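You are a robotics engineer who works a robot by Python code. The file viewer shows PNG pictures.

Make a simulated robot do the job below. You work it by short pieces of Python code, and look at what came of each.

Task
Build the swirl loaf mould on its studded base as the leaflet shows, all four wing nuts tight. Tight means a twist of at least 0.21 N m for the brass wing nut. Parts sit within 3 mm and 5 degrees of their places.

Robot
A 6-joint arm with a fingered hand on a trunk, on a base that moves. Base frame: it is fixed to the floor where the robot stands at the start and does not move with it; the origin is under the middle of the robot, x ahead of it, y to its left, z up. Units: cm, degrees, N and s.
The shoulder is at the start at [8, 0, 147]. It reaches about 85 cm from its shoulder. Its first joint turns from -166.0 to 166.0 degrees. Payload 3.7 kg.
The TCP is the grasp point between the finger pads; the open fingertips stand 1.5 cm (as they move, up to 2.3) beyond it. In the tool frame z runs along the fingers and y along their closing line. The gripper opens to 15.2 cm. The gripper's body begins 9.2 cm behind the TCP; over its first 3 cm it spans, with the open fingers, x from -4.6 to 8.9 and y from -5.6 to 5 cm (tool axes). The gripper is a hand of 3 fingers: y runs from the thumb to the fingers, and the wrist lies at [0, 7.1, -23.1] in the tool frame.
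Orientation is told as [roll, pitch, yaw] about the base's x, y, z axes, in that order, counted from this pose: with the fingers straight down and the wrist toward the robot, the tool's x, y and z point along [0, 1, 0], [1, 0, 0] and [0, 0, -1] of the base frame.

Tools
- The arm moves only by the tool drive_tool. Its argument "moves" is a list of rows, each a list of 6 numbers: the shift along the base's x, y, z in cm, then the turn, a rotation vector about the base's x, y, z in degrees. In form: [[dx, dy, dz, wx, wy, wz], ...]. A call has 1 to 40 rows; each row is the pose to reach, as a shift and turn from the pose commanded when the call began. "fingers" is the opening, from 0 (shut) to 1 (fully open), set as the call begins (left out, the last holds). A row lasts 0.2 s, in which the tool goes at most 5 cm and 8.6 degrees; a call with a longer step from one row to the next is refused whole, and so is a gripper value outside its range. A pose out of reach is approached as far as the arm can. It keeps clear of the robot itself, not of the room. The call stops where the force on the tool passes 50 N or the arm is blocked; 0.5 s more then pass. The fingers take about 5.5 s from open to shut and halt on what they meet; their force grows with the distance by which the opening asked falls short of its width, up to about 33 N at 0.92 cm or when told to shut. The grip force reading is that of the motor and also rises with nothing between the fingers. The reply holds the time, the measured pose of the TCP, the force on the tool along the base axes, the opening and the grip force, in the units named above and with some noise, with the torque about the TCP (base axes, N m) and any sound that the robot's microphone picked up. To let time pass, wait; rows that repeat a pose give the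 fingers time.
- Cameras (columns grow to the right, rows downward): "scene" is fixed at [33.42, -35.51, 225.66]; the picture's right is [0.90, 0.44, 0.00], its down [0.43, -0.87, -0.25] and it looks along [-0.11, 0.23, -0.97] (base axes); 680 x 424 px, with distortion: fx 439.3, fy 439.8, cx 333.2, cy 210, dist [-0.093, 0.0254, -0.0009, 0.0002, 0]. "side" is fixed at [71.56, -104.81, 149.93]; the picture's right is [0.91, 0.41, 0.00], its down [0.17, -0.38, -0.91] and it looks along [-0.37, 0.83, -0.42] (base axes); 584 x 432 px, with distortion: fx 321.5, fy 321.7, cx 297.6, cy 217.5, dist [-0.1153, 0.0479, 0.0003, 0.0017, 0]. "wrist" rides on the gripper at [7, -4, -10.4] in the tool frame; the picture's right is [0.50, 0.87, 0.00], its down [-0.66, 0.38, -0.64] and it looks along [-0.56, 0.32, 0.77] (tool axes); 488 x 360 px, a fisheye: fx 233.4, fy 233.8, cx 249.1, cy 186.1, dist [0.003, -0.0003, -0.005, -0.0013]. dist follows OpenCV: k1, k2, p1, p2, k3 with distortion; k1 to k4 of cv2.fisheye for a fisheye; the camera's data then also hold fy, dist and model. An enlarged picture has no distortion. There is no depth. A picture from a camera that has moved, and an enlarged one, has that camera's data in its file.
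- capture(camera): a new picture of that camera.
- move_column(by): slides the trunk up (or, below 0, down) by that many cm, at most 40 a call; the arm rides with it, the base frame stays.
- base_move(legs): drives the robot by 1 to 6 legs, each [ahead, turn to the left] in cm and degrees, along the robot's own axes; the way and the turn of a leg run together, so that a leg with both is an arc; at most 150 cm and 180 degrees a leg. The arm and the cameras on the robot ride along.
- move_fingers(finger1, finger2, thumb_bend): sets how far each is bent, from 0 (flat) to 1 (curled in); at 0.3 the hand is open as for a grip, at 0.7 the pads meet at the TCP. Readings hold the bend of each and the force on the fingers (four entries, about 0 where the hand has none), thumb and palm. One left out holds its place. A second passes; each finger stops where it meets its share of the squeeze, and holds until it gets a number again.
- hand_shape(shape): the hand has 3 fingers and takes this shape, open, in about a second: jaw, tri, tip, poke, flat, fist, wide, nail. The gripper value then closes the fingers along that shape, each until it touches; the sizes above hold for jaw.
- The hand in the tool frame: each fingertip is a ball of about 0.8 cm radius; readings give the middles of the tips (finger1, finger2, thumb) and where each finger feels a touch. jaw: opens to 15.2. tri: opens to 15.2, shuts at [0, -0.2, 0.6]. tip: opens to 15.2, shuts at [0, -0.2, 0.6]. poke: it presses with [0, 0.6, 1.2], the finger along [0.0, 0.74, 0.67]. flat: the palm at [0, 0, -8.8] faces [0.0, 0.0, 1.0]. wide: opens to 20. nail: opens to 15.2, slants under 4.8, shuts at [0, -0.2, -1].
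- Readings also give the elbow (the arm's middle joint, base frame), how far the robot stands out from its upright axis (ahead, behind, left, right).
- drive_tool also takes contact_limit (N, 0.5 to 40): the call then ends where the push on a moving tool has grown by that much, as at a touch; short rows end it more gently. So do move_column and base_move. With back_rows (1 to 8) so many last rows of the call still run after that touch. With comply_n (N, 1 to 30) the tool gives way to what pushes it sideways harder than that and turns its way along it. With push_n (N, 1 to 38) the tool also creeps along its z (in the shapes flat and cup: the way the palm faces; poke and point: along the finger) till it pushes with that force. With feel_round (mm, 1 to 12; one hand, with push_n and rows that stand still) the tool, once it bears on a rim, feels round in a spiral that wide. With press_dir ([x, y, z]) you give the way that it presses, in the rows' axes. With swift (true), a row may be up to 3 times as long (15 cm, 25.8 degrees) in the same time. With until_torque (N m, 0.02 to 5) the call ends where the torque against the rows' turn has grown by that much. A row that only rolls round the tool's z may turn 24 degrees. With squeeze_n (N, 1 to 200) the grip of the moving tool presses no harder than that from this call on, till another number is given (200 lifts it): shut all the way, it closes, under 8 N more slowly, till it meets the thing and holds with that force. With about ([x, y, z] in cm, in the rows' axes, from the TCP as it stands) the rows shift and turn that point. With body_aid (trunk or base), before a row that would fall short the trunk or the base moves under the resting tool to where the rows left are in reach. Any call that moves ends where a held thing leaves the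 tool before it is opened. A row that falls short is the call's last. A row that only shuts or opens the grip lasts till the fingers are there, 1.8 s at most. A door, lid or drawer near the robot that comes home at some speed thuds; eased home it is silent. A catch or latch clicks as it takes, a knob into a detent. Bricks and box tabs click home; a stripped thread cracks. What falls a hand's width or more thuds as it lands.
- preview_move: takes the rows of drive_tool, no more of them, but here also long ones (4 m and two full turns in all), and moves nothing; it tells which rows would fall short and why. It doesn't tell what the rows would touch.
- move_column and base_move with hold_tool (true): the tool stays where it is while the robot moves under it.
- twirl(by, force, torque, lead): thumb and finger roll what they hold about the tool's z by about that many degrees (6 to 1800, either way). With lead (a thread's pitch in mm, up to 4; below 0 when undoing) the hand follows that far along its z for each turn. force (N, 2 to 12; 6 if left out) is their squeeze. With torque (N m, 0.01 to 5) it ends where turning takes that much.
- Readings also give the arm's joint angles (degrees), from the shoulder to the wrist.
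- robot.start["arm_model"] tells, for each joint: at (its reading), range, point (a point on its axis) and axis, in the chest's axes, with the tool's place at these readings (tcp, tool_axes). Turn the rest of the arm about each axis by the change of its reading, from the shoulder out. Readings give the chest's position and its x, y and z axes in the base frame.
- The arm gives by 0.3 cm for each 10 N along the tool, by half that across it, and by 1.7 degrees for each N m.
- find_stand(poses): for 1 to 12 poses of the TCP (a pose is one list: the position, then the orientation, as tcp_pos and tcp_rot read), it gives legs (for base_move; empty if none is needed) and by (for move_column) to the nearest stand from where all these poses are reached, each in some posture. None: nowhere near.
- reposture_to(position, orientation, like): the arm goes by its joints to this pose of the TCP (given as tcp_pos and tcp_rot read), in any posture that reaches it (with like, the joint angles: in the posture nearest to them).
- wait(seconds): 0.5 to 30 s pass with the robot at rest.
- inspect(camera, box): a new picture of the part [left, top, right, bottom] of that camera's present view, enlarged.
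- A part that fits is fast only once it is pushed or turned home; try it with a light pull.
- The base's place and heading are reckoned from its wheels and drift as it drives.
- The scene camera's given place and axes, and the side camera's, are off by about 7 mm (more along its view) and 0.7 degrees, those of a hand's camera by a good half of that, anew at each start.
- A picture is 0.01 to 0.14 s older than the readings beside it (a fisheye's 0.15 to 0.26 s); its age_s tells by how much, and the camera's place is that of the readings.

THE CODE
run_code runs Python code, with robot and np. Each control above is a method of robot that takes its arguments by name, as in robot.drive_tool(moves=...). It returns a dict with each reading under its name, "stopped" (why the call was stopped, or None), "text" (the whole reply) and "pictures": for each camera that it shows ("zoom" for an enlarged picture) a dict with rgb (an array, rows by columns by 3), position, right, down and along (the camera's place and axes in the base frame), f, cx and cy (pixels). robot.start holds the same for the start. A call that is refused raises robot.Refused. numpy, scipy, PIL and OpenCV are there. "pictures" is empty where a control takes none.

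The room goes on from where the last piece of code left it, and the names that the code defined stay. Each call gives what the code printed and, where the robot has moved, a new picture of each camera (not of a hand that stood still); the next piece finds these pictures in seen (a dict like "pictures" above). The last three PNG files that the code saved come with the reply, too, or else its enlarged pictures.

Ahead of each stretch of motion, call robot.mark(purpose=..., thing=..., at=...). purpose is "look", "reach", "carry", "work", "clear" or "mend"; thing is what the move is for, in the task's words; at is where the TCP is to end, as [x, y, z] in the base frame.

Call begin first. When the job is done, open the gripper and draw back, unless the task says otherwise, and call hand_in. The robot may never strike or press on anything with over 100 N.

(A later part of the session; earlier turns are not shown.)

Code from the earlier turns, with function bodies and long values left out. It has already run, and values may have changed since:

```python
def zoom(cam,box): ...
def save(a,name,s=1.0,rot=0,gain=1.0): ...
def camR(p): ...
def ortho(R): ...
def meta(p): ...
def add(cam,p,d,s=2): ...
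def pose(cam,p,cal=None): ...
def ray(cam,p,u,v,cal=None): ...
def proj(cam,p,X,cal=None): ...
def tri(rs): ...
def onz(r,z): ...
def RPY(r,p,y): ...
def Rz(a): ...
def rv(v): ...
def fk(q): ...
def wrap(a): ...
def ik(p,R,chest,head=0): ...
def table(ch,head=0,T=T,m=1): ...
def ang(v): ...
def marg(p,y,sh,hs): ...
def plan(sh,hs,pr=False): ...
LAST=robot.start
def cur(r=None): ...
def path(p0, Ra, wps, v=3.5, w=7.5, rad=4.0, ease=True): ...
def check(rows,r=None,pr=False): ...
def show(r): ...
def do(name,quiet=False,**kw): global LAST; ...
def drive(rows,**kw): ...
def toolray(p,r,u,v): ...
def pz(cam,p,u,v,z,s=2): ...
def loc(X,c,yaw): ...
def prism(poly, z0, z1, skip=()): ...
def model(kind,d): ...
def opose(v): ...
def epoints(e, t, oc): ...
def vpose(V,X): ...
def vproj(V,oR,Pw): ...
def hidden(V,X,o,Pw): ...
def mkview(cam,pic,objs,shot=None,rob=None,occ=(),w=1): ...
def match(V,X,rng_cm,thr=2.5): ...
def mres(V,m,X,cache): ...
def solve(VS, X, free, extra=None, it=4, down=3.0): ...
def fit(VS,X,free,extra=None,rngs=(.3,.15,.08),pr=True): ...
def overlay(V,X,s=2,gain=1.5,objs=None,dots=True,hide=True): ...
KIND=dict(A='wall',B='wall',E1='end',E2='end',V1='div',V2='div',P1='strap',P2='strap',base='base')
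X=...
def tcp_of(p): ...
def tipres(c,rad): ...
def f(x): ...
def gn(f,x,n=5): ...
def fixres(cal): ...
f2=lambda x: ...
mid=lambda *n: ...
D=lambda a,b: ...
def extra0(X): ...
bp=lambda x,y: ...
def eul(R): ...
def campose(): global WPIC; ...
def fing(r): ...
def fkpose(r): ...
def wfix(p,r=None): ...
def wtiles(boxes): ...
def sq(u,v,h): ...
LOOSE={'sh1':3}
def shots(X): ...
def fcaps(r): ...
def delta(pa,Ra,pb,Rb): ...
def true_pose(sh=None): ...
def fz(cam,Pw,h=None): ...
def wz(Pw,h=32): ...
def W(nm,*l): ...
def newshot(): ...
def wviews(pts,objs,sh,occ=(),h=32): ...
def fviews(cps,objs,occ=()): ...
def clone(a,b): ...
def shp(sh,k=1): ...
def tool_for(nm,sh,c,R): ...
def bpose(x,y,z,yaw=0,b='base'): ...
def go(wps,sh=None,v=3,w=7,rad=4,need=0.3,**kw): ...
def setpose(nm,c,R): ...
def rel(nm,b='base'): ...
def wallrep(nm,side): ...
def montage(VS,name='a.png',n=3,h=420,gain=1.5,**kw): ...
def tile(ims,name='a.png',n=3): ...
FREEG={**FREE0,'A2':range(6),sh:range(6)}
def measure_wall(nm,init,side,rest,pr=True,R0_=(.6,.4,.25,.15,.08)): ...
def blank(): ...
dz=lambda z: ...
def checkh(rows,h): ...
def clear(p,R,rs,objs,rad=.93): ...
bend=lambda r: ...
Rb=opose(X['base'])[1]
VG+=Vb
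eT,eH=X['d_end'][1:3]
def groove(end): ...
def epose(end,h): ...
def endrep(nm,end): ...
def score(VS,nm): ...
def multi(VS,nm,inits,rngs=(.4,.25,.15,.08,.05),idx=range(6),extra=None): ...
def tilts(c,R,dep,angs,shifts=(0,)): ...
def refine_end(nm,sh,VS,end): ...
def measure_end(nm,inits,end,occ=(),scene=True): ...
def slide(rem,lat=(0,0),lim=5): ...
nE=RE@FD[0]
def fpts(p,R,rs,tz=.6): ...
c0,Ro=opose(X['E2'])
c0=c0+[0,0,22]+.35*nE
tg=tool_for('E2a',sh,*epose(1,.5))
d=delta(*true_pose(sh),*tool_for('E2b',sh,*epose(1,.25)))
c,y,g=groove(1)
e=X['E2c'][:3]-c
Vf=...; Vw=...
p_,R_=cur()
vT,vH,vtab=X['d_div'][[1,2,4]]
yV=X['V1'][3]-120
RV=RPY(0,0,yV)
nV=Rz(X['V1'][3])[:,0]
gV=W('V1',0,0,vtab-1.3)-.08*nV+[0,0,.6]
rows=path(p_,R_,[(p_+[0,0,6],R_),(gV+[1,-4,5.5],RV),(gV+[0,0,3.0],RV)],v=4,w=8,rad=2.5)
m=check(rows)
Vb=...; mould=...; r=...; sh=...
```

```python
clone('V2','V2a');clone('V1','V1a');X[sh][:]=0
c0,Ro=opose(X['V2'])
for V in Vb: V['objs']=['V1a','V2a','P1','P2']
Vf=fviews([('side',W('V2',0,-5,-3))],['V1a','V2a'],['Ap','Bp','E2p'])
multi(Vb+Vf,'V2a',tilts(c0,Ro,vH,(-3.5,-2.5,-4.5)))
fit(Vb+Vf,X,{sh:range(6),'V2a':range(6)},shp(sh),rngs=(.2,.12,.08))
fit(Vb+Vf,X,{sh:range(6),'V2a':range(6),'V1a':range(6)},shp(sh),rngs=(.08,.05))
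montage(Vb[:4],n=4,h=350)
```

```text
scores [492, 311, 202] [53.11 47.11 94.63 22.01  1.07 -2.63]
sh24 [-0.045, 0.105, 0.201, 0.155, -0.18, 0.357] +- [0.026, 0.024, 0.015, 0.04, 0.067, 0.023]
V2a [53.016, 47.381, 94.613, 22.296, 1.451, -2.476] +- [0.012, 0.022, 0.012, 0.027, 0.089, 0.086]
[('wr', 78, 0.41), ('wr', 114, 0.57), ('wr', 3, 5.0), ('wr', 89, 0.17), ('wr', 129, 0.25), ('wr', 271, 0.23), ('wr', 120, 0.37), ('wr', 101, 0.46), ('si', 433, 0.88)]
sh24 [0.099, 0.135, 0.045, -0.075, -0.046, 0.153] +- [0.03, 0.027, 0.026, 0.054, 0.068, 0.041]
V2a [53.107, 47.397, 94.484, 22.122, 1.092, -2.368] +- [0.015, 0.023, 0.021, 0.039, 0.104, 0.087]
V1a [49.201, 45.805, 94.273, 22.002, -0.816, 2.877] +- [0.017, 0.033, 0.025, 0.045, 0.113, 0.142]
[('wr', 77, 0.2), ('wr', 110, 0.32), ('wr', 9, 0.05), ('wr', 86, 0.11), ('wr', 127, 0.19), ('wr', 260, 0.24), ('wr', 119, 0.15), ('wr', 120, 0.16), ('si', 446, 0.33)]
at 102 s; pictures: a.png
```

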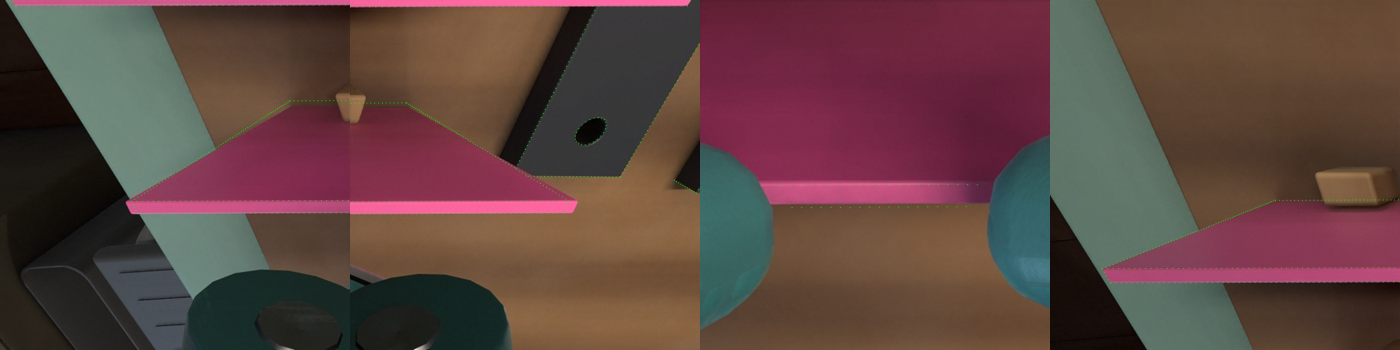

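```python
Vn=[dict(V,objs=[{'V1a':'V1'}.get(k,k) for k in V['objs']],M=[]) for V in Vb+Vf]
for nm in ('V1','V2'):
    c0,Ro=opose(X[nm]);c0[2]=94.45
    multi([V for V in VG+Vn if nm in V['objs']],nm,tilts(c0,Ro,3,(0,.7,1.2),(0,.1)),rngs=(.15,.08,.05))
FREEG.update({sh:range(6),'V2a':range(6)});LOOSE[sh]=1.5
for k in [k for k in X if k.startswith('sh') and k not in FREEG]: LOOSE[k]=100
VG+=Vn
fit(VG,X,FREEG,extra0,rngs=(.08,.06,.05),pr=False)
for k in FREEG: 
    if k[:2] in('sh','ca','d_','ba','V1','V2'): print(k,X[k].round(3).tolist())
montage(Vn[:4],n=4,h=350)
```

```text
scores [1249, 1244, 1242, 1234, 795, 714] [49.06 45.79 94.46 22.02 -0.73  1.7 ]
scores [1080, 1080, 1080, 1080, 1080, 345] [53.68 47.67 94.45 22.05 -0.67  1.66]
cam_scene [-1.333, -0.921, 0.372, 0.754, 0.556, -0.322]
cam_side [-0.151, -0.092, 1.079, -0.12, 0.186, 0.281]
cam_wrist [-0.065, 0.164, 0.384, -0.292, 0.333, 0.274]
sh1 [0.283, 0.1, -0.154, 0.075, 0.218, 0.065]
d_wall [34.057, 1.966, 7.935, 15.261, 0.384, 12.691, 14.009, 0.489]
d_end [9.22, 1.181, 7.949, 1.182, 1.619, 0.4]
d_div [26.145, 0.285, 7.734, 3.5, 2.702]
d_strap [13.137, 3.36, 0.966, 5.184, 0.405]
d_base [14.295, 35.832, 2.271, 5.185, 15.261, 10.218, 0.273, 0.196]
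V1 [49.024, 45.767, 94.463, 22.07, -0.706, 1.725]
V2 [53.642, 47.645, 94.464, 22.097, -0.66, 1.65]
base [69.729, 0.134, 88.313, 12.533, 0.0, 0.0]
sh2 [0.075, -0.023, 0.068, 0.017, -0.133, 0.03]
sh4 [-0.06, 0.011, 0.027, 0.108, 0.106, 0.086]
sh9 [0.001, 0.03, 0.016, -0.007, -0.093, 0.041]
sh14 [0.015, -0.077, 0.016, -0.094, 0.088, 0.047]
sh24 [0.124, 0.107, -0.017, -0.128, 0.005, 0.038]
V2a [53.109, 47.386, 94.438, 22.073, 0.915, -2.336]
at 102 s; pictures: a.png
```

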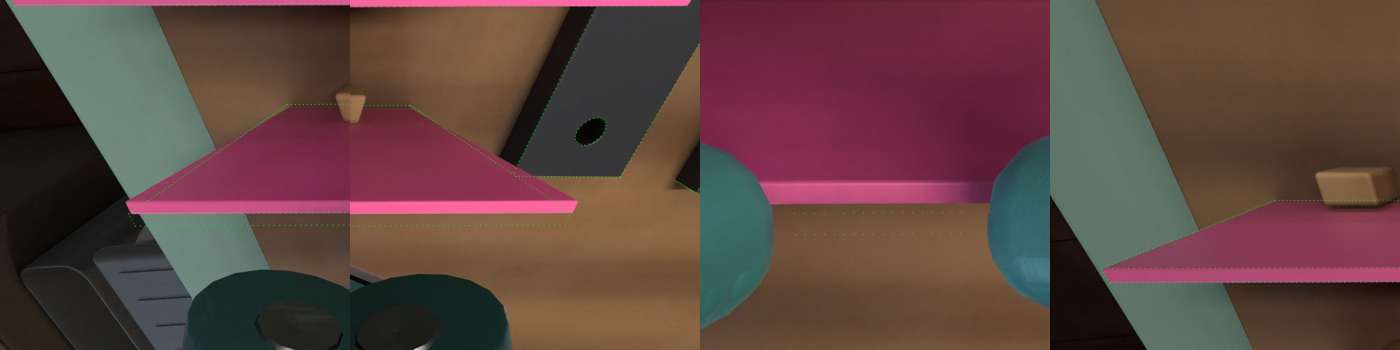

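```python
for V in Vn: V['objs']=[{'V1':'V1a'}.get(k,k) for k in V['objs']]
c0,Ro=opose(X['V1'])
multi(Vn,'V1a',tilts(c0,Ro,vH,(1.5,2.2,2.8),(0,.08)),rngs=(.12,.08,.05))
FREEG['V1a']=range(6);fit(VG,X,FREEG,extra0,rngs=(.06,.05),pr=False);print(X['V1a'],X['V2a'],X[sh],X['cam_wrist'],X['d_div'])
montage(Vn[:4],n=4,h=350)
a,R=true_pose(sh);print('tab in tool',(W('V1a',0,0,vtab-1.3)-a)@nV, LAST['fingertips'])
```

```text
scores [582, 582, 581, 581, 581, 227] [49.28 45.84 94.42 22.08 -1.72  4.14]
[49.27 45.83 94.45 22.1  -1.6   4.09] [53.09 47.38 94.47 22.11  1.05 -2.38] [ 0.09  0.1   0.03 -0.07 -0.04  0.09] [-0.06  0.17  0.38 -0.27  0.32  0.27] [26.14  0.29  7.73  3.5   2.7 ]
tab in tool 0.5011701620795348 [[2.0, 1.13, 0.61], [-1.89, 1.11, 0.57], [-0.03, -2.15, 0.56]]
at 102 s; pictures: a.png
```

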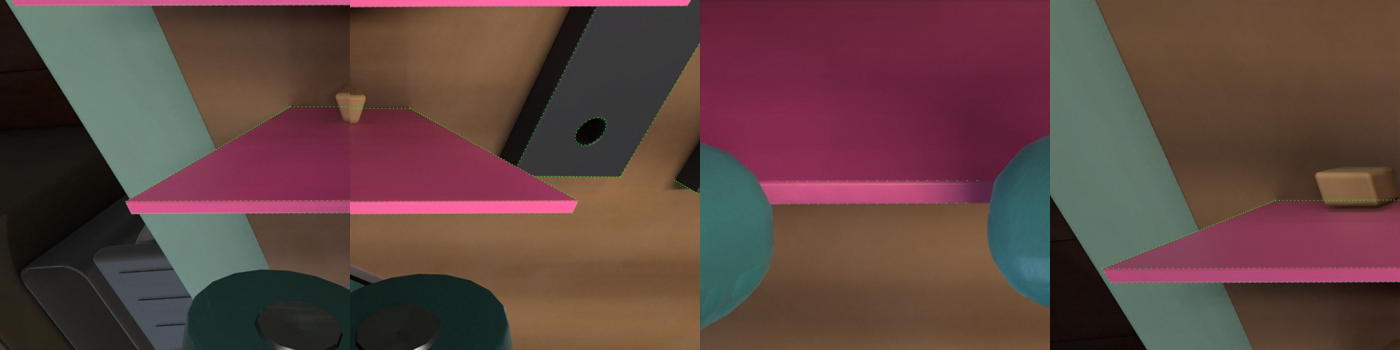

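```python
aV=Rz(90)@nV;RVt=rv(aV*4)@RV
g1=W('V1a',0,0,vtab-1.4)+.3*nV+[0,0,.6];print(clear(g1,RVt,[2.3,2.2,2.2],['V1a','V2a']))
g2=W('V1a',0,0,-vH)+[0,0,vH+vtab-1.4+.6]+.15*nV;print(g1,g2)
rows=path(*true_pose(sh),[(g1+[0,0,2.3]+.15*nV,RVt),(g1,RVt),(g2,RVt)],v=.9,w=4,rad=.4);print(check(rows));r=drive(rows)
r=do('move_fingers',finger1=bend(1.9),thumb_bend=bend(1.9),finger2=0.715);print(r['fingertips'],r['bend'])
save(fz('side',g2)['rgb'],'a.png',1.3,0,2)
```

```text
{'V1a': [0.33, 0.87, 0.29], 'V2a': [0.55, 4.82, 0.58]}
[49.64 45.98 96.35] [48.86 45.67 96.38]
19.387569322071045
t 103.7 pos [48.77, 45.6, 96.38] rot [-3.5, -2.0, -98.0] F [1.0, -0.1, 1.1] T [-0.01, 0.01, -0.01] w 2.35 ff 0.1 [0.1, 0.0, 0.1, 0.0, 0.0, 0.0] stop: None
    ["joints allow a turn about the tool's z of: [10.0, -60.0]"]
t 105.6 pos [49.02, 45.58, 96.31] rot [-3.5, -2.0, -98.0] F [-0.5, -0.7, 1.3] T [0.02, -0.03, 0.01] w 1.86 ff 3.4 [2.3, 3.6, 0.0, 0.0, 1.3, 0.1] stop: None
    ['mean force: [0.09, -0.07, 0.59]', 'touch: [[1.09, 1.29, 0.71], [0.0, 0.0, 0.42], [-0.71, -1.57, 0.6]]']
[[1.69, 0.96, 0.67], [-0.62, 0.35, 0.47], [0.02, -1.97, 0.62]] [0.64, 0.71, 0.64]
at 106 s; pictures: scene, wrist, side, a.png
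```

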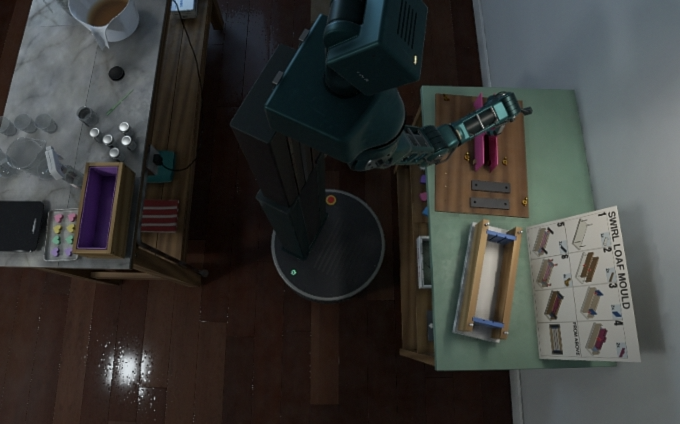

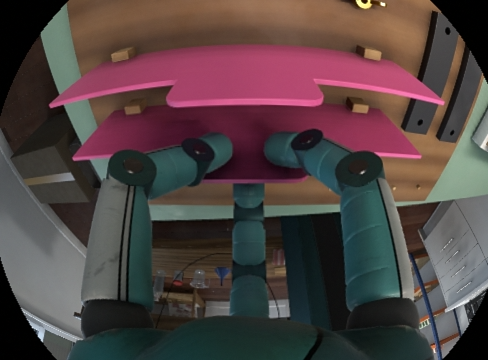

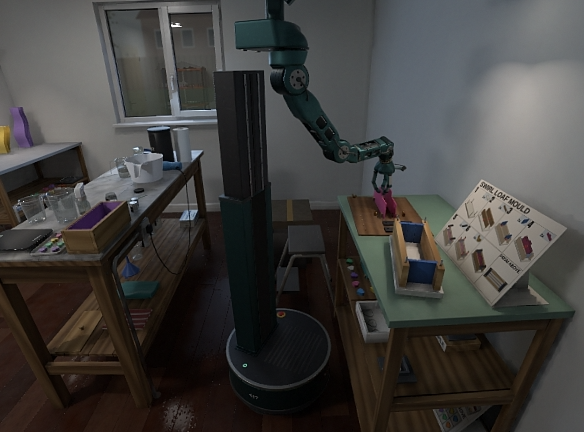

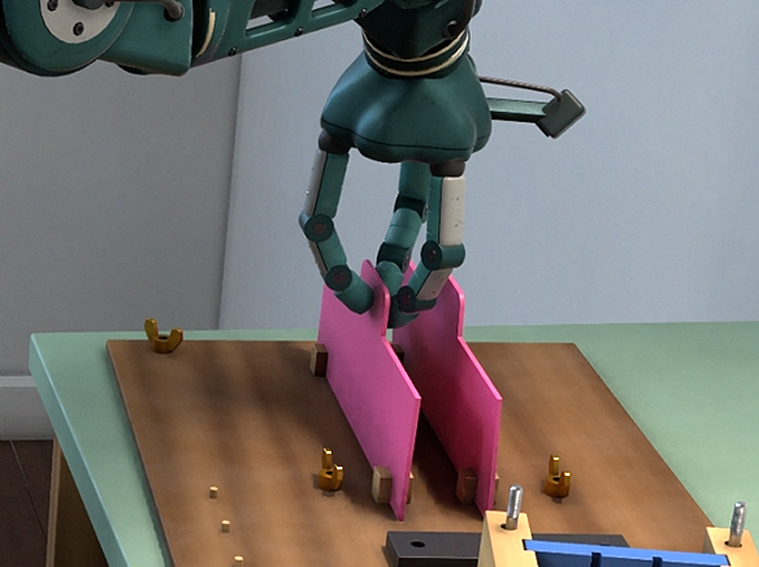

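```python
r=do('move_fingers',finger1=bend(1.5),thumb_bend=bend(1.5));print(r['fingertips'],r['bend'])
if r['finger forces'][1]>4:
    robot.mark(purpose='carry',thing='first divider',at=list(bpose(1.35,0,9.7)[0]))
    p_,R_=cur()
    rows=path(p_,R_,[(p_+[0,0,10],R_)],v=1.8);print(check(rows));r=drive(rows);print(r['fingertips'])
    def div_inhand(nm,c0,Ro,angs=(-6,-3,0,3,6),fixed=True):
        sh=newshot();KIND[nm]='div';setpose(nm,c0,Ro)
        Vw=wviews([W(nm,0,12,-1),W(nm,0,-12,-1),W(nm,0,0,2),W(nm,0,12,-7),W(nm,0,-12,-7),W(nm,0,0,-7.7)],[nm],sh,h=36)
        Vf=fviews([('side',W(nm,0,-8,-3))],[nm])
        multi(Vw+Vf,nm,tilts(c0,Ro,-1.3,angs),rngs=(.3,.2,.12,.08,.05));return sh,Vw,Vf
    p_,R_=cur();sh,Vw,Vf=div_inhand('V1b',p_+[0,0,-.6-1.3]-.1*nV,Rz(22.1));montage([Vw[0],Vw[1],Vw[3]]+Vf,n=4,h=350)
```

```text
t 106.8 pos [48.99, 45.58, 96.3] rot [-3.5, -2.0, -98.0] F [-0.1, -0.3, 1.2] T [-0.05, 0.0, 0.03] w 0.99 ff 2.8 [2.2, 3.1, 0.0, 0.1, 0.9, 0.0] stop: None
    ['mean force: [-0.14, 0.12, 1.19]', 'touch: [[0.57, 0.99, 0.62], [-0.15, 0.12, 0.64], [-0.54, -1.05, 0.68]]']
[[1.2, 0.69, 0.62], [-0.76, 0.56, 0.66], [-0.06, -1.56, 0.69]] [0.67, 0.69, 0.66]
at 107 s; pictures: scene, wrist, side
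```

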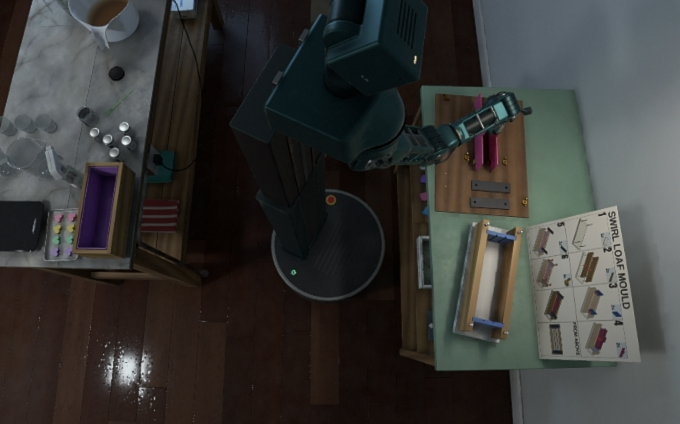

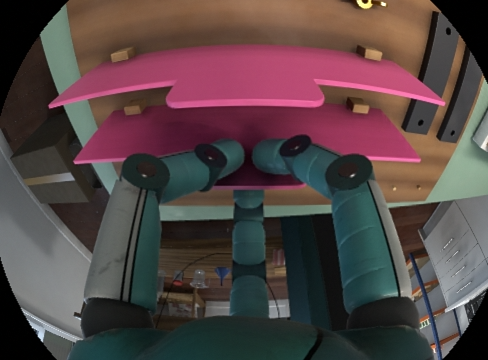

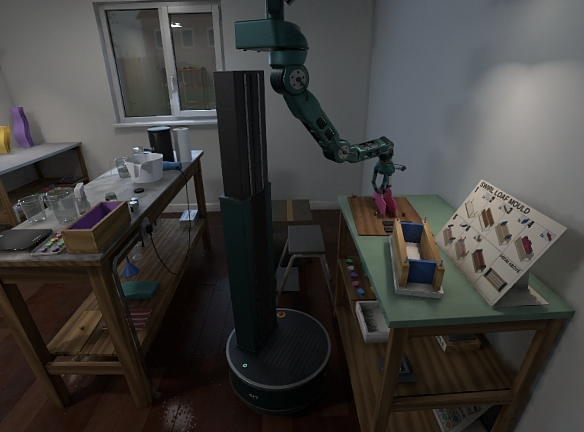

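```python
r=do('move_fingers',finger2=0.735);print(r['fingertips'],r['bend'])
def div_inhand(nm,c0,Ro,angs=(-6,-3,0,3,6)):
    sh=newshot();KIND[nm]='div';setpose(nm,c0,Ro)
    Vw=wviews([W(nm,0,12,-1),W(nm,0,-12,-1),W(nm,0,0,2),W(nm,0,12,-7),W(nm,0,-12,-7),W(nm,0,0,-7.7)],[nm],sh,h=36)
    Vf=fviews([('side',W(nm,0,-8,-3))],[nm])
    multi(Vw+Vf,nm,tilts(c0,Ro,-1.3,angs),rngs=(.3,.2,.12,.08,.05));return sh,Vw,Vf
if r['finger forces'][1]>4:
    robot.mark(purpose='carry',thing='first divider',at=list(bpose(1.35,0,9.7)[0]))
    p_,R_=cur()
    rows=path(p_,R_,[(p_+[0,0,10],R_)],v=1.8);print(check(rows));r=drive(rows);print(r['fingertips'])
    p_,R_=cur();sh,Vw,Vf=div_inhand('V1b',p_+[0,0,-.6-1.3]-.1*nV,Rz(22.1));montage([Vw[0],Vw[1],Vw[3]]+Vf,n=4,h=350)
```

```text
t 107.9 pos [48.99, 45.59, 96.3] rot [-3.4, -1.7, -98.3] F [0.2, -0.1, 0.1] T [0.13, -0.04, -0.11] w 2.23 ff 10.4 [1.7, 10.0, 0.0, 0.1, 9.2, 0.0] stop: None
    ['mean force: [0.3, 0.37, -0.04]', 'touch: [[1.43, 1.51, 0.82], [0.07, -0.07, 0.34], [-0.48, -1.74, 0.94]]']
[[1.99, 1.19, 0.79], [-0.39, 0.23, 0.36], [0.02, -1.96, 0.86]] [0.62, 0.72, 0.67]
14.380026614611893
t 110.0 pos [48.87, 45.67, 106.23] rot [-3.5, -1.9, -98.1] F [-0.8, 0.5, -0.4] T [0.0, 0.01, -0.05] w 1.91 ff 5.0 [1.7, 4.7, 0.0, 0.0, 3.2, 0.0] stop: None
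    ['touch: [[1.39, 1.51, 0.67], [-0.05, -0.13, 0.49], [-0.53, -1.36, 0.69]]', "joints allow a turn about the tool's z of: [10.0, -90.0]"]
[[1.98, 1.09, 0.93], [-0.52, 0.33, 0.35], [0.01, -1.59, 0.77]]
scores [51, 51, 48, 44, 31] [ 48.84  45.58 104.27  22.06   0.19   1.27]
at 110 s; pictures: scene, wrist, side, a.png
```

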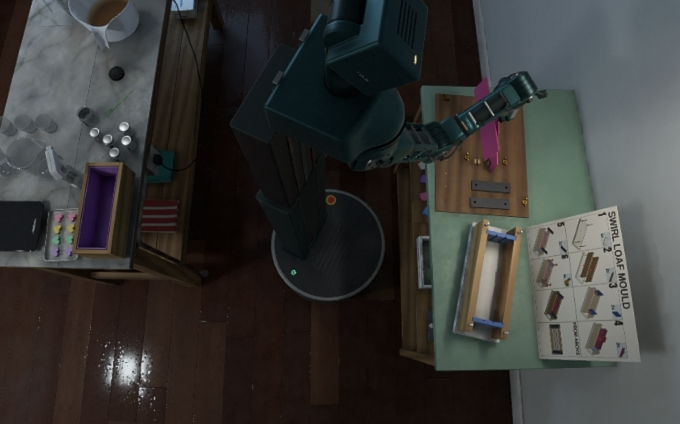

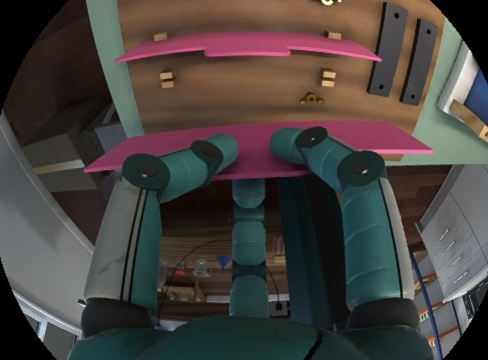

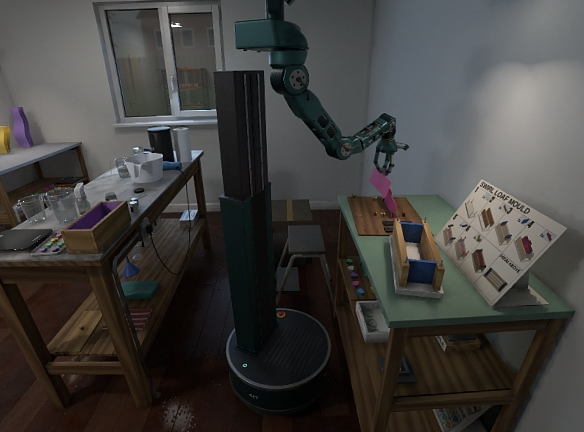

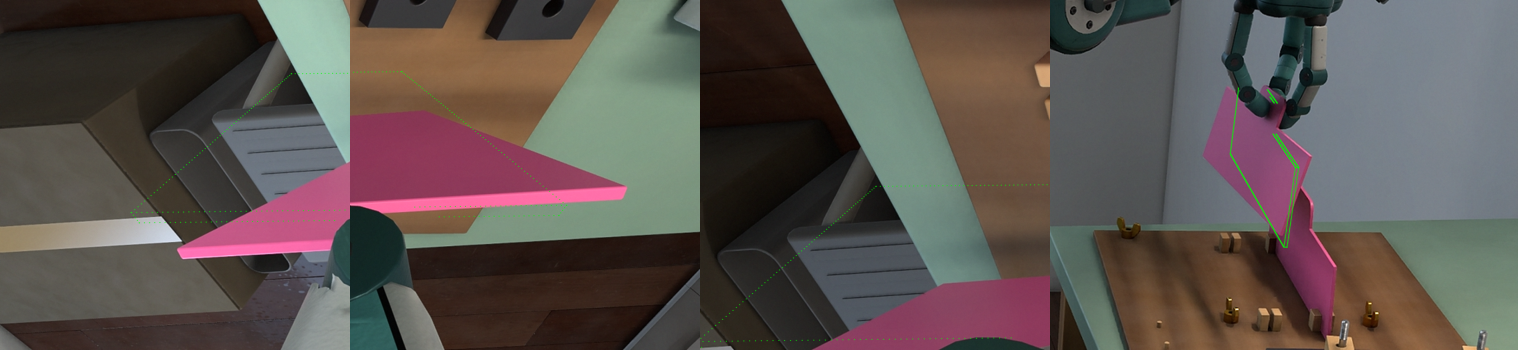

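```python
def pnp(nm,obs):
    def f(v):
        c,R=opose(v);return np.concatenate([vproj(V,vpose(V,X),(c+R@np.array(l))[None])[0]-np.array(uv) for V,l,uv in obs])
    X[nm]=gn(f,X[nm].copy(),8);print(X[nm],f(X[nm]))
vL=X['d_div'][0]/2;k=488/350
pnp('V1b',[(Vw[0],(0,vL,0),np.array([180,252])*k),(Vw[1],(0,-vL,0),np.array([275,192])*k),(Vw[1],(.14,-vL,-vH),np.array([75,110])*k),(Vw[3],(.14,vL,-vH),np.array([240,284])*k)])
multi(Vw+Vf,'V1b',[opose(X['V1b'])],rngs=(.12,.08,.05));montage([Vw[0],Vw[1],Vw[3]]+Vf,n=4,h=350)
def slotpose(side,h):
    sm=(X['d_end'][3]+X['d_end'][4])/2;gx=eT/2-X['d_end'][5]
    a=W('E2p',gx,side*sm,0);b=W('E1p',gx,-side*sm,0);return (a+b)/2+[0,0,h+vH],Rz(ang(a-b)-90),np.linalg.norm(a-b)
Vm=mould()
print(slotpose(1,0))
for side in (1,-1):
    tg=tool_for('V1b',sh,*slotpose(side,.6)[:2]);print(tg[0],eul(tg[1]),ik(*tg,np.array(LAST['chest position']))[0],ik(tg[0]-[0,0,8.5],tg[1],np.array(LAST['chest position']))[0])
```

```text
[ 48.78  45.53 104.62  27.11  -8.89  12.84] [-1.46  1.55  0.37 -0.42 -1.31  0.5   2.64 -1.86]
scores [372] [ 48.76  45.57 104.63  27.2   -9.05  12.71]
[69.78  0.15 88.3  12.46  0.    0.  ]
Ap [5.092, 0.046, 8.032] -180.0 [-0.03 -0.02]
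Bp [-5.325, 0.009, 8.023] 0.11 [ 0.02 -0.04]
E1p [-0.037, -13.355, 7.998] 90.24 [-0.05  0.17]
E2p [-0.094, 13.385, 8.01] -89.67 [0.04 0.09]
(array([ 71.08,   0.46, 104.04]), array([[ 0.98, -0.22,  0.  ],
       [ 0.22,  0.98,  0.  ],
       [ 0.  ,  0.  ,  1.  ]]), np.float64(26.360843130040344))
[ 70.8    0.37 106.22] [   7.88    8.82 -112.03] (np.float64(19.42153457520888), array([ 11.1 ,  25.45,   0.  ,  93.21,  46.2 , -95.58, 113.2 ])) (np.float64(31.106021905146477), array([ 11.1 ,  22.21,   0.  ,  79.64,  46.26, -83.89, 101.07]))
[ 68.07  -0.25 106.22] [   7.88    8.82 -112.03] (np.float64(16.526672048560002), array([ 12.72,  21.5 ,   0.  ,  99.9 ,  47.14, -98.47, 114.22])) (np.float64(28.19129654138753), array([ 12.72,  17.69,   0.  ,  86.72,  46.56, -86.81, 101.84]))
at 110 s; pictures: a.png
```

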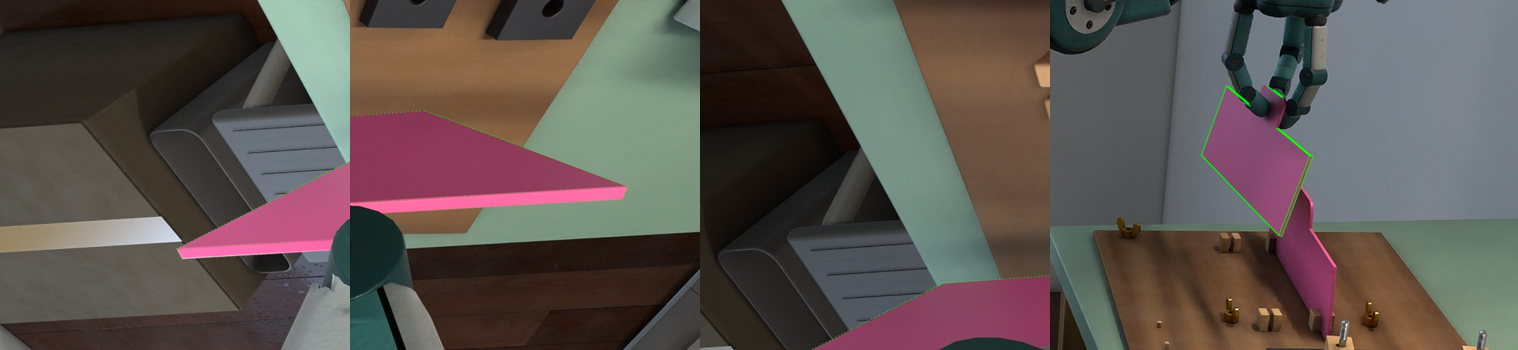

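```python
def divrep(nm,side):
    c,R,g=slotpose(side,0);c=c-[0,0,vH];L=lambda *p:(R.T@(W(nm,*p)-c)).round(3).tolist()
    print(' room/2',round(g/2,3),'bottom',L(0,vL,-vH),L(0,-vL,-vH),'top mid',L(0,0,0))
MOULD=['base1','Ap','Bp','E1p','E2p']
def measure_div(nm,inits,side,rngs=(.3,.2,.12,.08,.05)):
    sh=newshot();KIND[nm]='div';setpose(nm,*inits[0])
    Vb=wviews([W('E2p',0,3,0),W('E1p',0,-3,0),W('Ap',0,5,0),W('Ap',0,-5,0),W('E2p',0,2,-6),W('E1p',0,-2,-6)],MOULD,sh,[nm])
    fit(Vb,X,{sh:range(6)},shp(sh),rngs=(.3,.15,.08),pr=False)
    Vw=wviews([W(nm,0,12,-1),W(nm,0,-12,-1),W(nm,0,0,2),W(nm,0,13,-7.7),W(nm,0,-13,-7.7),W(nm,0,0,-7.7)],[nm]+MOULD,sh,h=28)
    Vf=fviews([('side',W(nm,0,-10,-5)),('scene',W(nm,0,-11,-5)),('scene',W(nm,0,11,-5))],[nm]+MOULD)
    multi(Vw+Vf,nm,inits,rngs=rngs)
    old={k:X[k].copy() for k in('E1p','E2p')}
    ex=lambda X:np.r_[shp(sh)(X),np.concatenate([(X[k]-old[k])[:4]/[.04,.04,.02,.2] for k in old])]
    fit(Vw+Vf+Vb,X,{nm:range(6),sh:range(6),'E1p':range(4),'E2p':range(4)},ex,rngs=(.06,.05),pr=False);print(X[sh]);divrep(nm,side)
    return sh,Vw,Vf,Vb
def yaws(inits,ys): return [(c,Rz(y)@R) for c,R in inits for y in ys]
tg=tool_for('V1b',sh,*slotpose(1,1.0)[:2]);p_,R_=true_pose(sh)
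rows=path(p_,R_,[(p_+[.5,-3,3.2],rv(aV*-5)@R_),(tg[0]+[0,0,3],tg[1]),tg],v=2.4,w=4,rad=2.5);m=check(rows);print(len(rows),m)
if m>1:
    r=drive(list(rows)+[rows[-1]]*3);print(r['fingertips'])
    sh,Vw,Vf,Vb=measure_div('V1c',tilts(*slotpose(1,1.0)[:2],-1.3,(0,2,4)),1)
    montage([Vw[0],Vw[1],Vw[3],Vw[4]]+Vf,n=4,h=380)
```

```text
25 14.427860205052212
t 116.3 pos [70.75, 0.36, 106.58] rot [8.0, 8.5, -112.2] F [-0.6, -0.5, -0.3] T [0.03, -0.01, 0.01] w 1.91 ff 7.8 [3.2, 8.4, 0.0, 0.0, 5.2, 0.1] stop: None
    ['mean force: [-0.02, 0.19, -0.61]', 'touch: [[1.51, 1.49, 0.68], [0.14, -0.18, 0.47], [-0.6, -1.4, 0.54]]', "joints allow a turn about the tool's z of: [60.0, -30.0]"]
[[1.98, 1.09, 0.93], [-0.45, 0.21, 0.27], [0.01, -1.59, 0.77]]
scores [573, 573, 573] [ 70.9    0.57 104.98  12.57  -0.77   0.97]
[-0.1   0.08 -0.02 -0.05 -0.04  0.04]
 room/2 13.174 bottom [-0.292, 13.159, 0.81] [-0.289, -12.984, 1.052] top mid [-0.136, 0.159, 8.66]
at 116 s; pictures: scene, wrist, side, a.png
```

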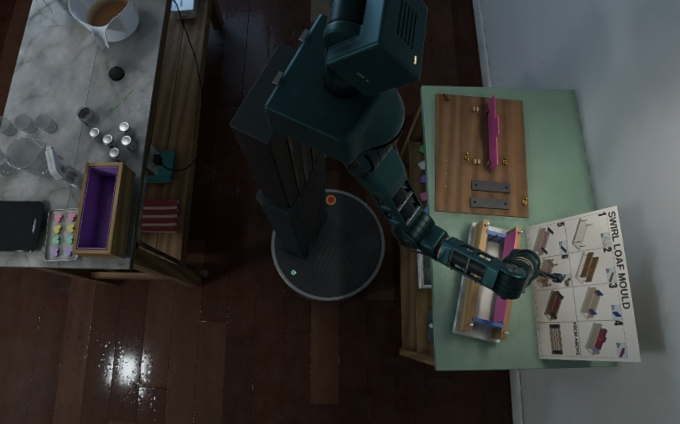

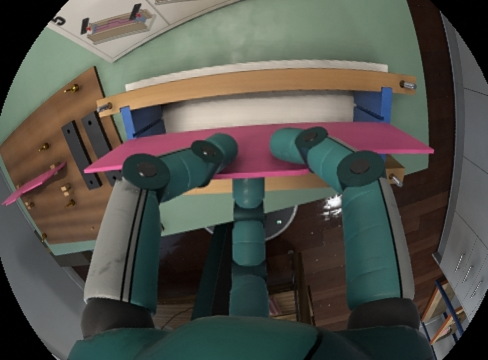

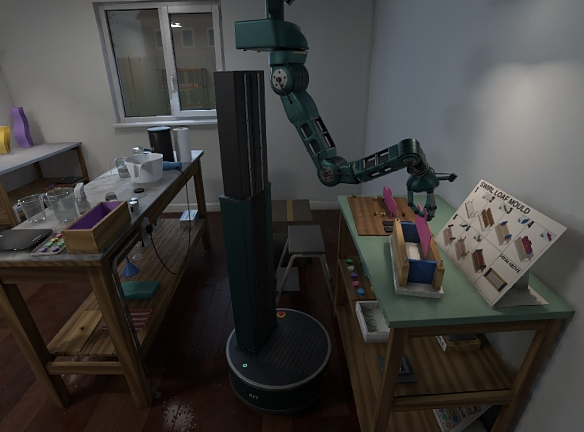

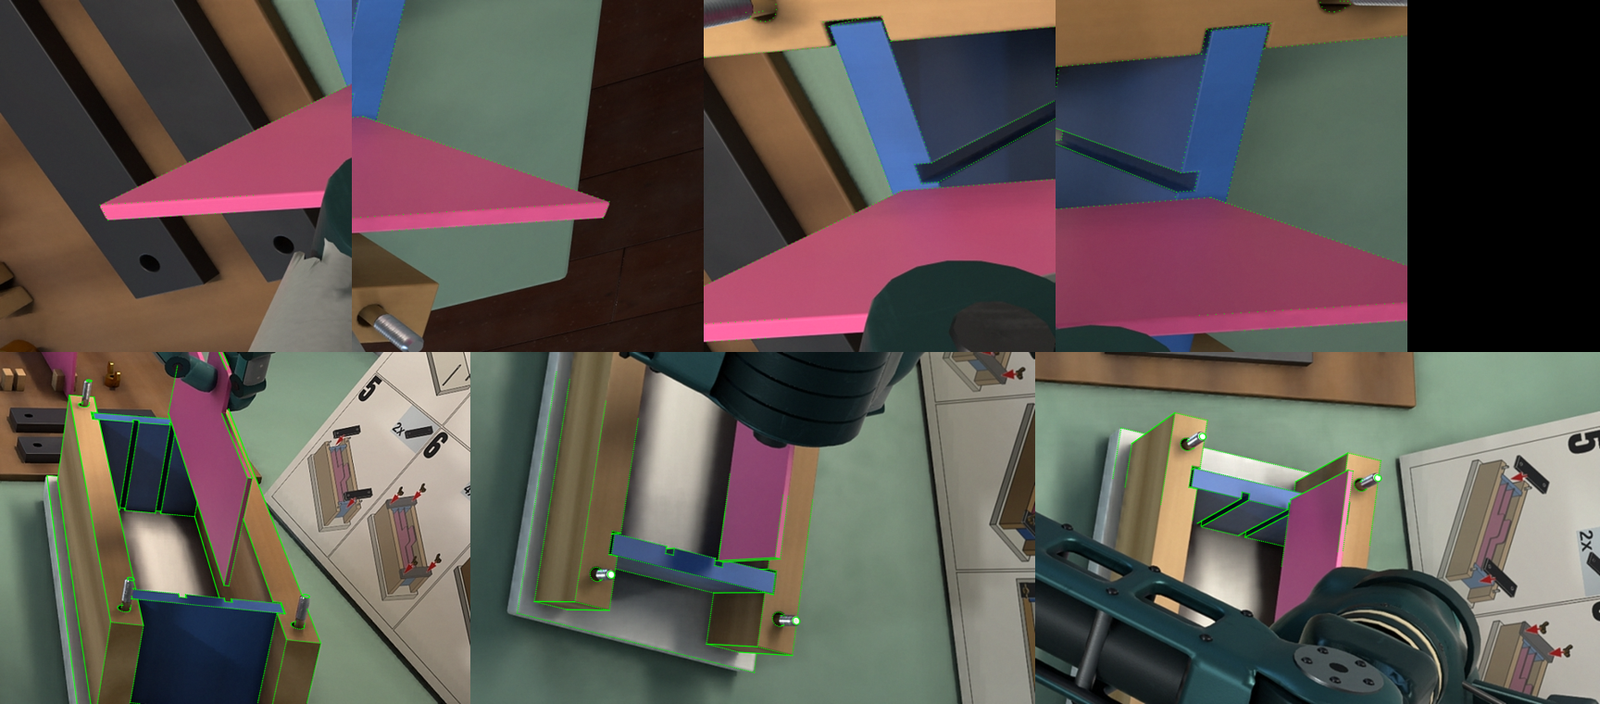

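```python
d=delta(*true_pose(sh),*tool_for('V1c',sh,*slotpose(1,.3)[:2]));print(d)
r=drive([d*.5,d,d,d]);print(r['fingertips'])
sh,Vw,Vf,Vb=measure_div('V1d',tilts(*slotpose(1,.3)[:2],-1.3,(0,1.2,-1.2)),1)
montage([Vw[3],Vw[4]],n=4,h=380)
```

```text
[ 0.14 -0.15 -0.64  0.77 -1.   -0.  ]
t 117.2 pos [70.88, 0.18, 106.05] rot [8.7, 9.9, -112.1] F [-0.5, 0.1, -0.8] T [-0.01, 0.01, 0.0] w 1.91 ff 8.0 [3.3, 8.3, 0.0, 0.1, 5.2, 0.0] stop: None
    ['mean force: [-0.22, -0.28, -0.35]', 'touch: [[1.5, 1.43, 0.61], [0.11, -0.15, 0.5], [-0.47, -1.4, 0.49]]', "joints allow a turn about the tool's z of: [60.0, -30.0]"]
[[1.98, 1.09, 0.93], [-0.45, 0.21, 0.27], [0.01, -1.59, 0.77]]
scores [493, 493, 493] [ 71.07   0.47 104.47  12.62   0.29  -0.17]
[-0.11  0.11  0.05  0.03 -0.18  0.06]
 room/2 13.173 bottom [0.03, 13.141, 0.48] [0.05, -13.003, 0.358] top mid [0.011, 0.033, 8.15]
at 117 s; pictures: scene, wrist, side, a.png
```

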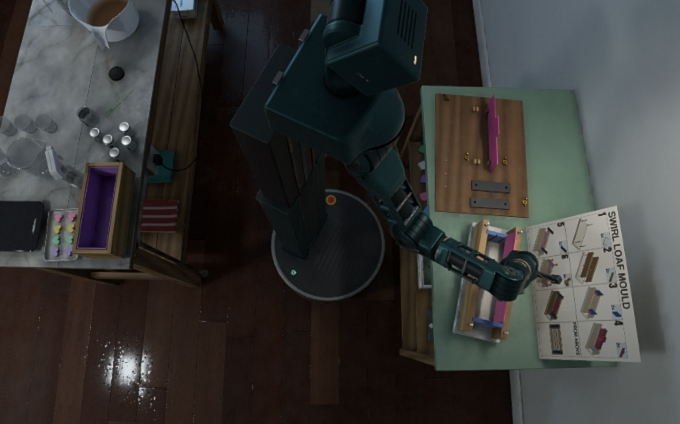

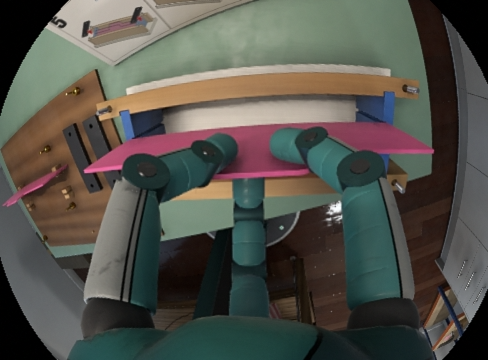

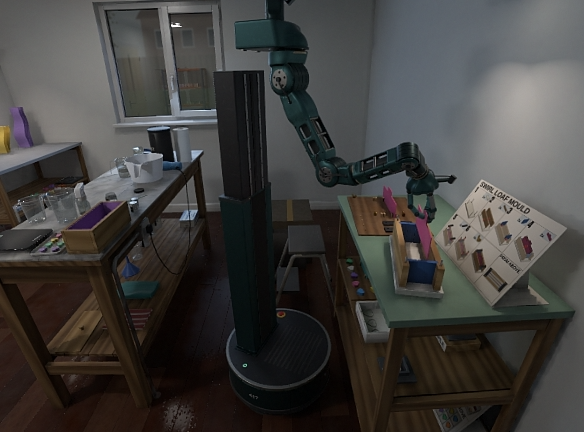

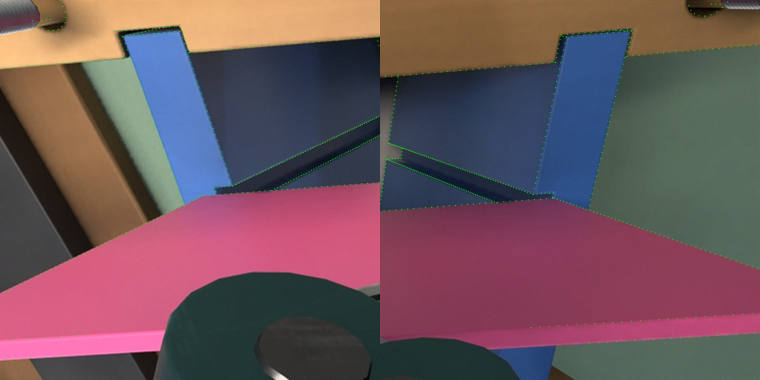

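```python
d=delta(*true_pose(sh),*tool_for('V1d',sh,*slotpose(1,.25)[:2]));print(d)
r=drive([d]+[d+dz(-z) for z in (.1,.22,.38,.55,.7)],contact_limit=3);print(r['fingertips'])
c,R=slotpose(1,-.45)[:2]
sh,Vw,Vf,Vb=measure_div('V1e',[(c,R),(c,rv(R[:,0]*1.5)@R),(c,rv(R[:,0]*-1.5)@R),slotpose(1,0)[:2]],1)
montage([Vw[3],Vw[4]],n=4,h=380)
```

```text
[ 0.   -0.03 -0.17 -0.31  0.15 -0.04]
t 118.7 pos [70.97, 0.25, 105.22] rot [8.4, 9.6, -112.0] F [-0.5, 3.1, 1.4] T [-0.08, -0.02, 0.01] w 1.91 ff 8.4 [4.1, 8.5, 0.0, 0.1, 4.6, 0.0] stop: None
    ['touch: [[1.54, 1.56, 0.73], [0.08, -0.18, 0.37], [-0.43, -1.43, 0.55]]', "joints allow a turn about the tool's z of: [60.0, -40.0]"]
[[1.98, 1.09, 0.93], [-0.45, 0.21, 0.27], [0.01, -1.59, 0.77]]
scores [401, 399, 368, 213] [ 71.     0.45 103.7   12.78  -1.12  -0.95]
[-0.32 -0.04  0.16  0.28 -0.45  0.01]
 room/2 13.173 bottom [-0.022, 12.921, -0.655] [0.077, -13.215, -0.055] top mid [-0.061, 0.03, 7.373]
at 119 s; pictures: scene, wrist, side, a.png
```

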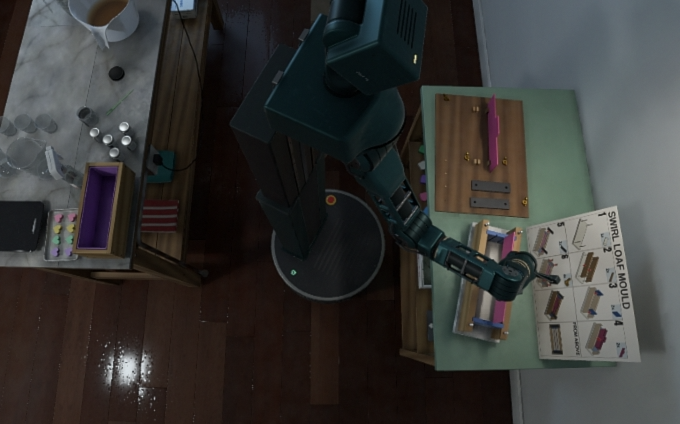

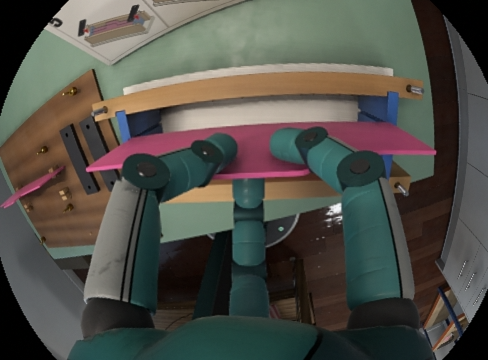

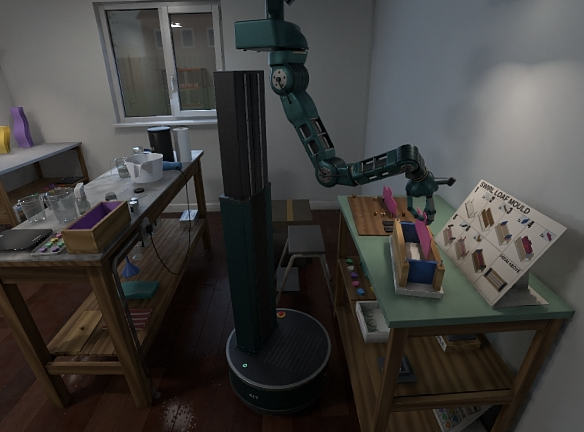

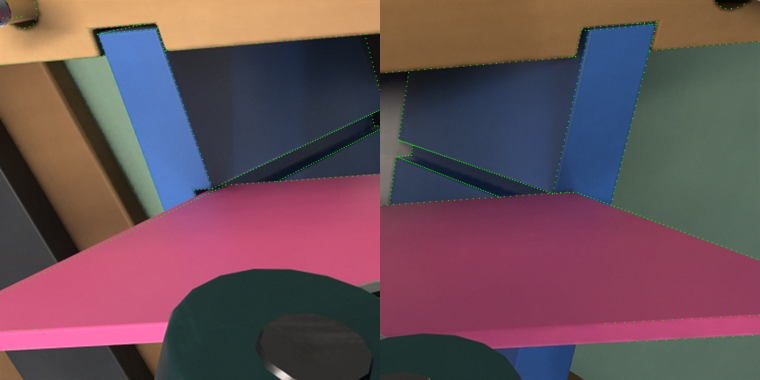

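```python
Rs=slotpose(1,0)[1]
d=np.r_[Rs@[-.06,.1,.18],0,0,-.25]
r=drive([d,d]);print(r['fingertips'])
c,R=slotpose(1,-.25)[:2]
sh,Vw,Vf,Vb=measure_div('V1f',[(c,R),(c,rv(R[:,0]*-1)@R),opose(X['V1e'])],1)
montage([Vw[3],Vw[4]],n=4,h=380)
```

```text
t 119.3 pos [70.66, 0.0, 105.44] rot [8.3, 9.6, -112.1] F [0.4, -0.1, -0.3] T [0.02, -0.01, 0.0] w 1.92 ff 8.0 [3.5, 8.4, 0.0, 0.0, 5.0, 0.0] stop: None
    ['touch: [[1.52, 1.46, 0.71], [0.12, -0.07, 0.35], [-0.49, -1.46, 0.63]]', "joints allow a turn about the tool's z of: [60.0, -30.0]"]
[[1.98, 1.09, 0.93], [-0.45, 0.21, 0.27], [0.01, -1.59, 0.77]]
scores [553, 553, 553] [ 70.95   0.33 103.69  12.52  -0.03  -0.64]
[-0.01  0.18 -0.17  0.04 -0.09  0.09]
 room/2 13.165 bottom [-0.047, 13.001, -0.415] [-0.063, -13.143, -0.343] top mid [-0.137, -0.05, 7.351]
at 119 s; pictures: scene, wrist, side, a.png
```

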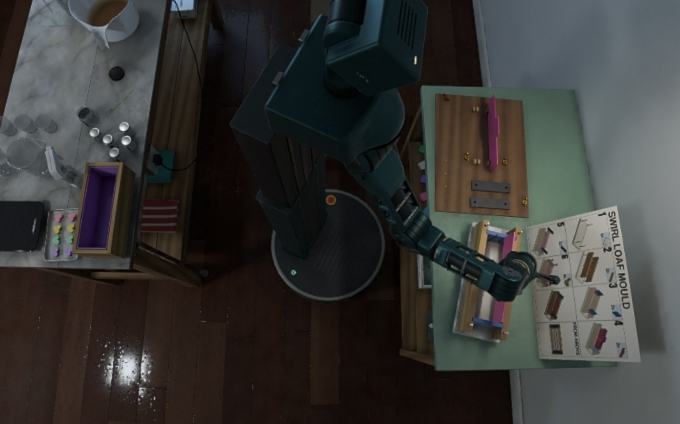

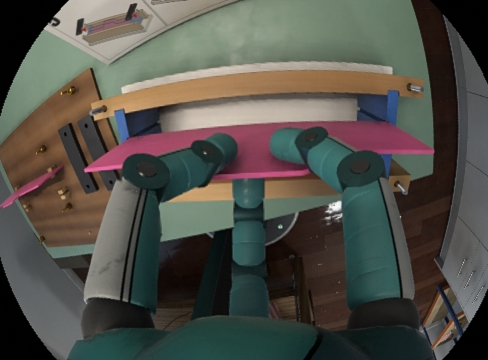

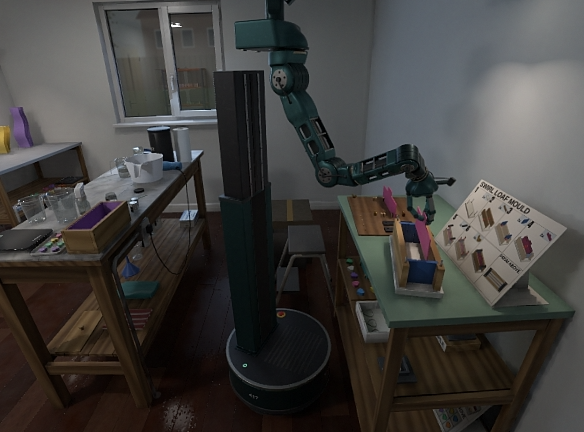

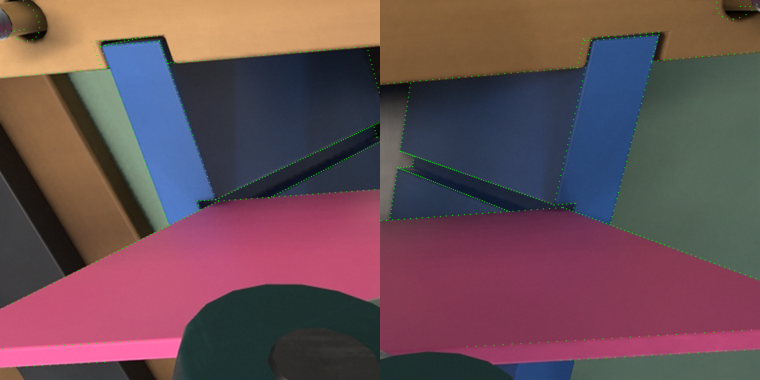

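```python
r=slide(7.55,(Rs@[.1,.04,0])[:2],lim=4);print(r['fingertips'])
sh,Vw,Vf,Vb=measure_div('V1p',[slotpose(1,-eH)[:2]],1)
montage([Vw[0],Vw[1],Vf[0]],n=4,h=380)
```

```text
margin 21.41718239981772
t 123.1 pos [70.95, 0.22, 97.82] rot [8.3, 9.7, -112.1] F [0.2, -0.3, -0.1] T [0.02, 0.0, 0.0] w 1.92 ff 8.5 [3.3, 8.5, 0.0, 0.0, 5.3, 0.1] stop: None
    ['touch: [[1.52, 1.5, 0.69], [0.02, -0.1, 0.34], [-0.45, -1.45, 0.48]]', "joints allow a turn about the tool's z of: [60.0, -70.0]"]
[[2.06, 1.16, 0.84], [-0.45, 0.21, 0.27], [0.01, -1.59, 0.77]]
scores [403] [71.04  0.43 96.15 12.59 -0.08  0.17]
[-0.19  0.11 -0.1  -0.04 -0.03  0.03]
 room/2 13.181 bottom [-0.056, 13.101, -7.917] [-0.042, -13.043, -7.901] top mid [-0.025, 0.034, -0.179]
at 123 s; pictures: scene, wrist, side, a.png
```

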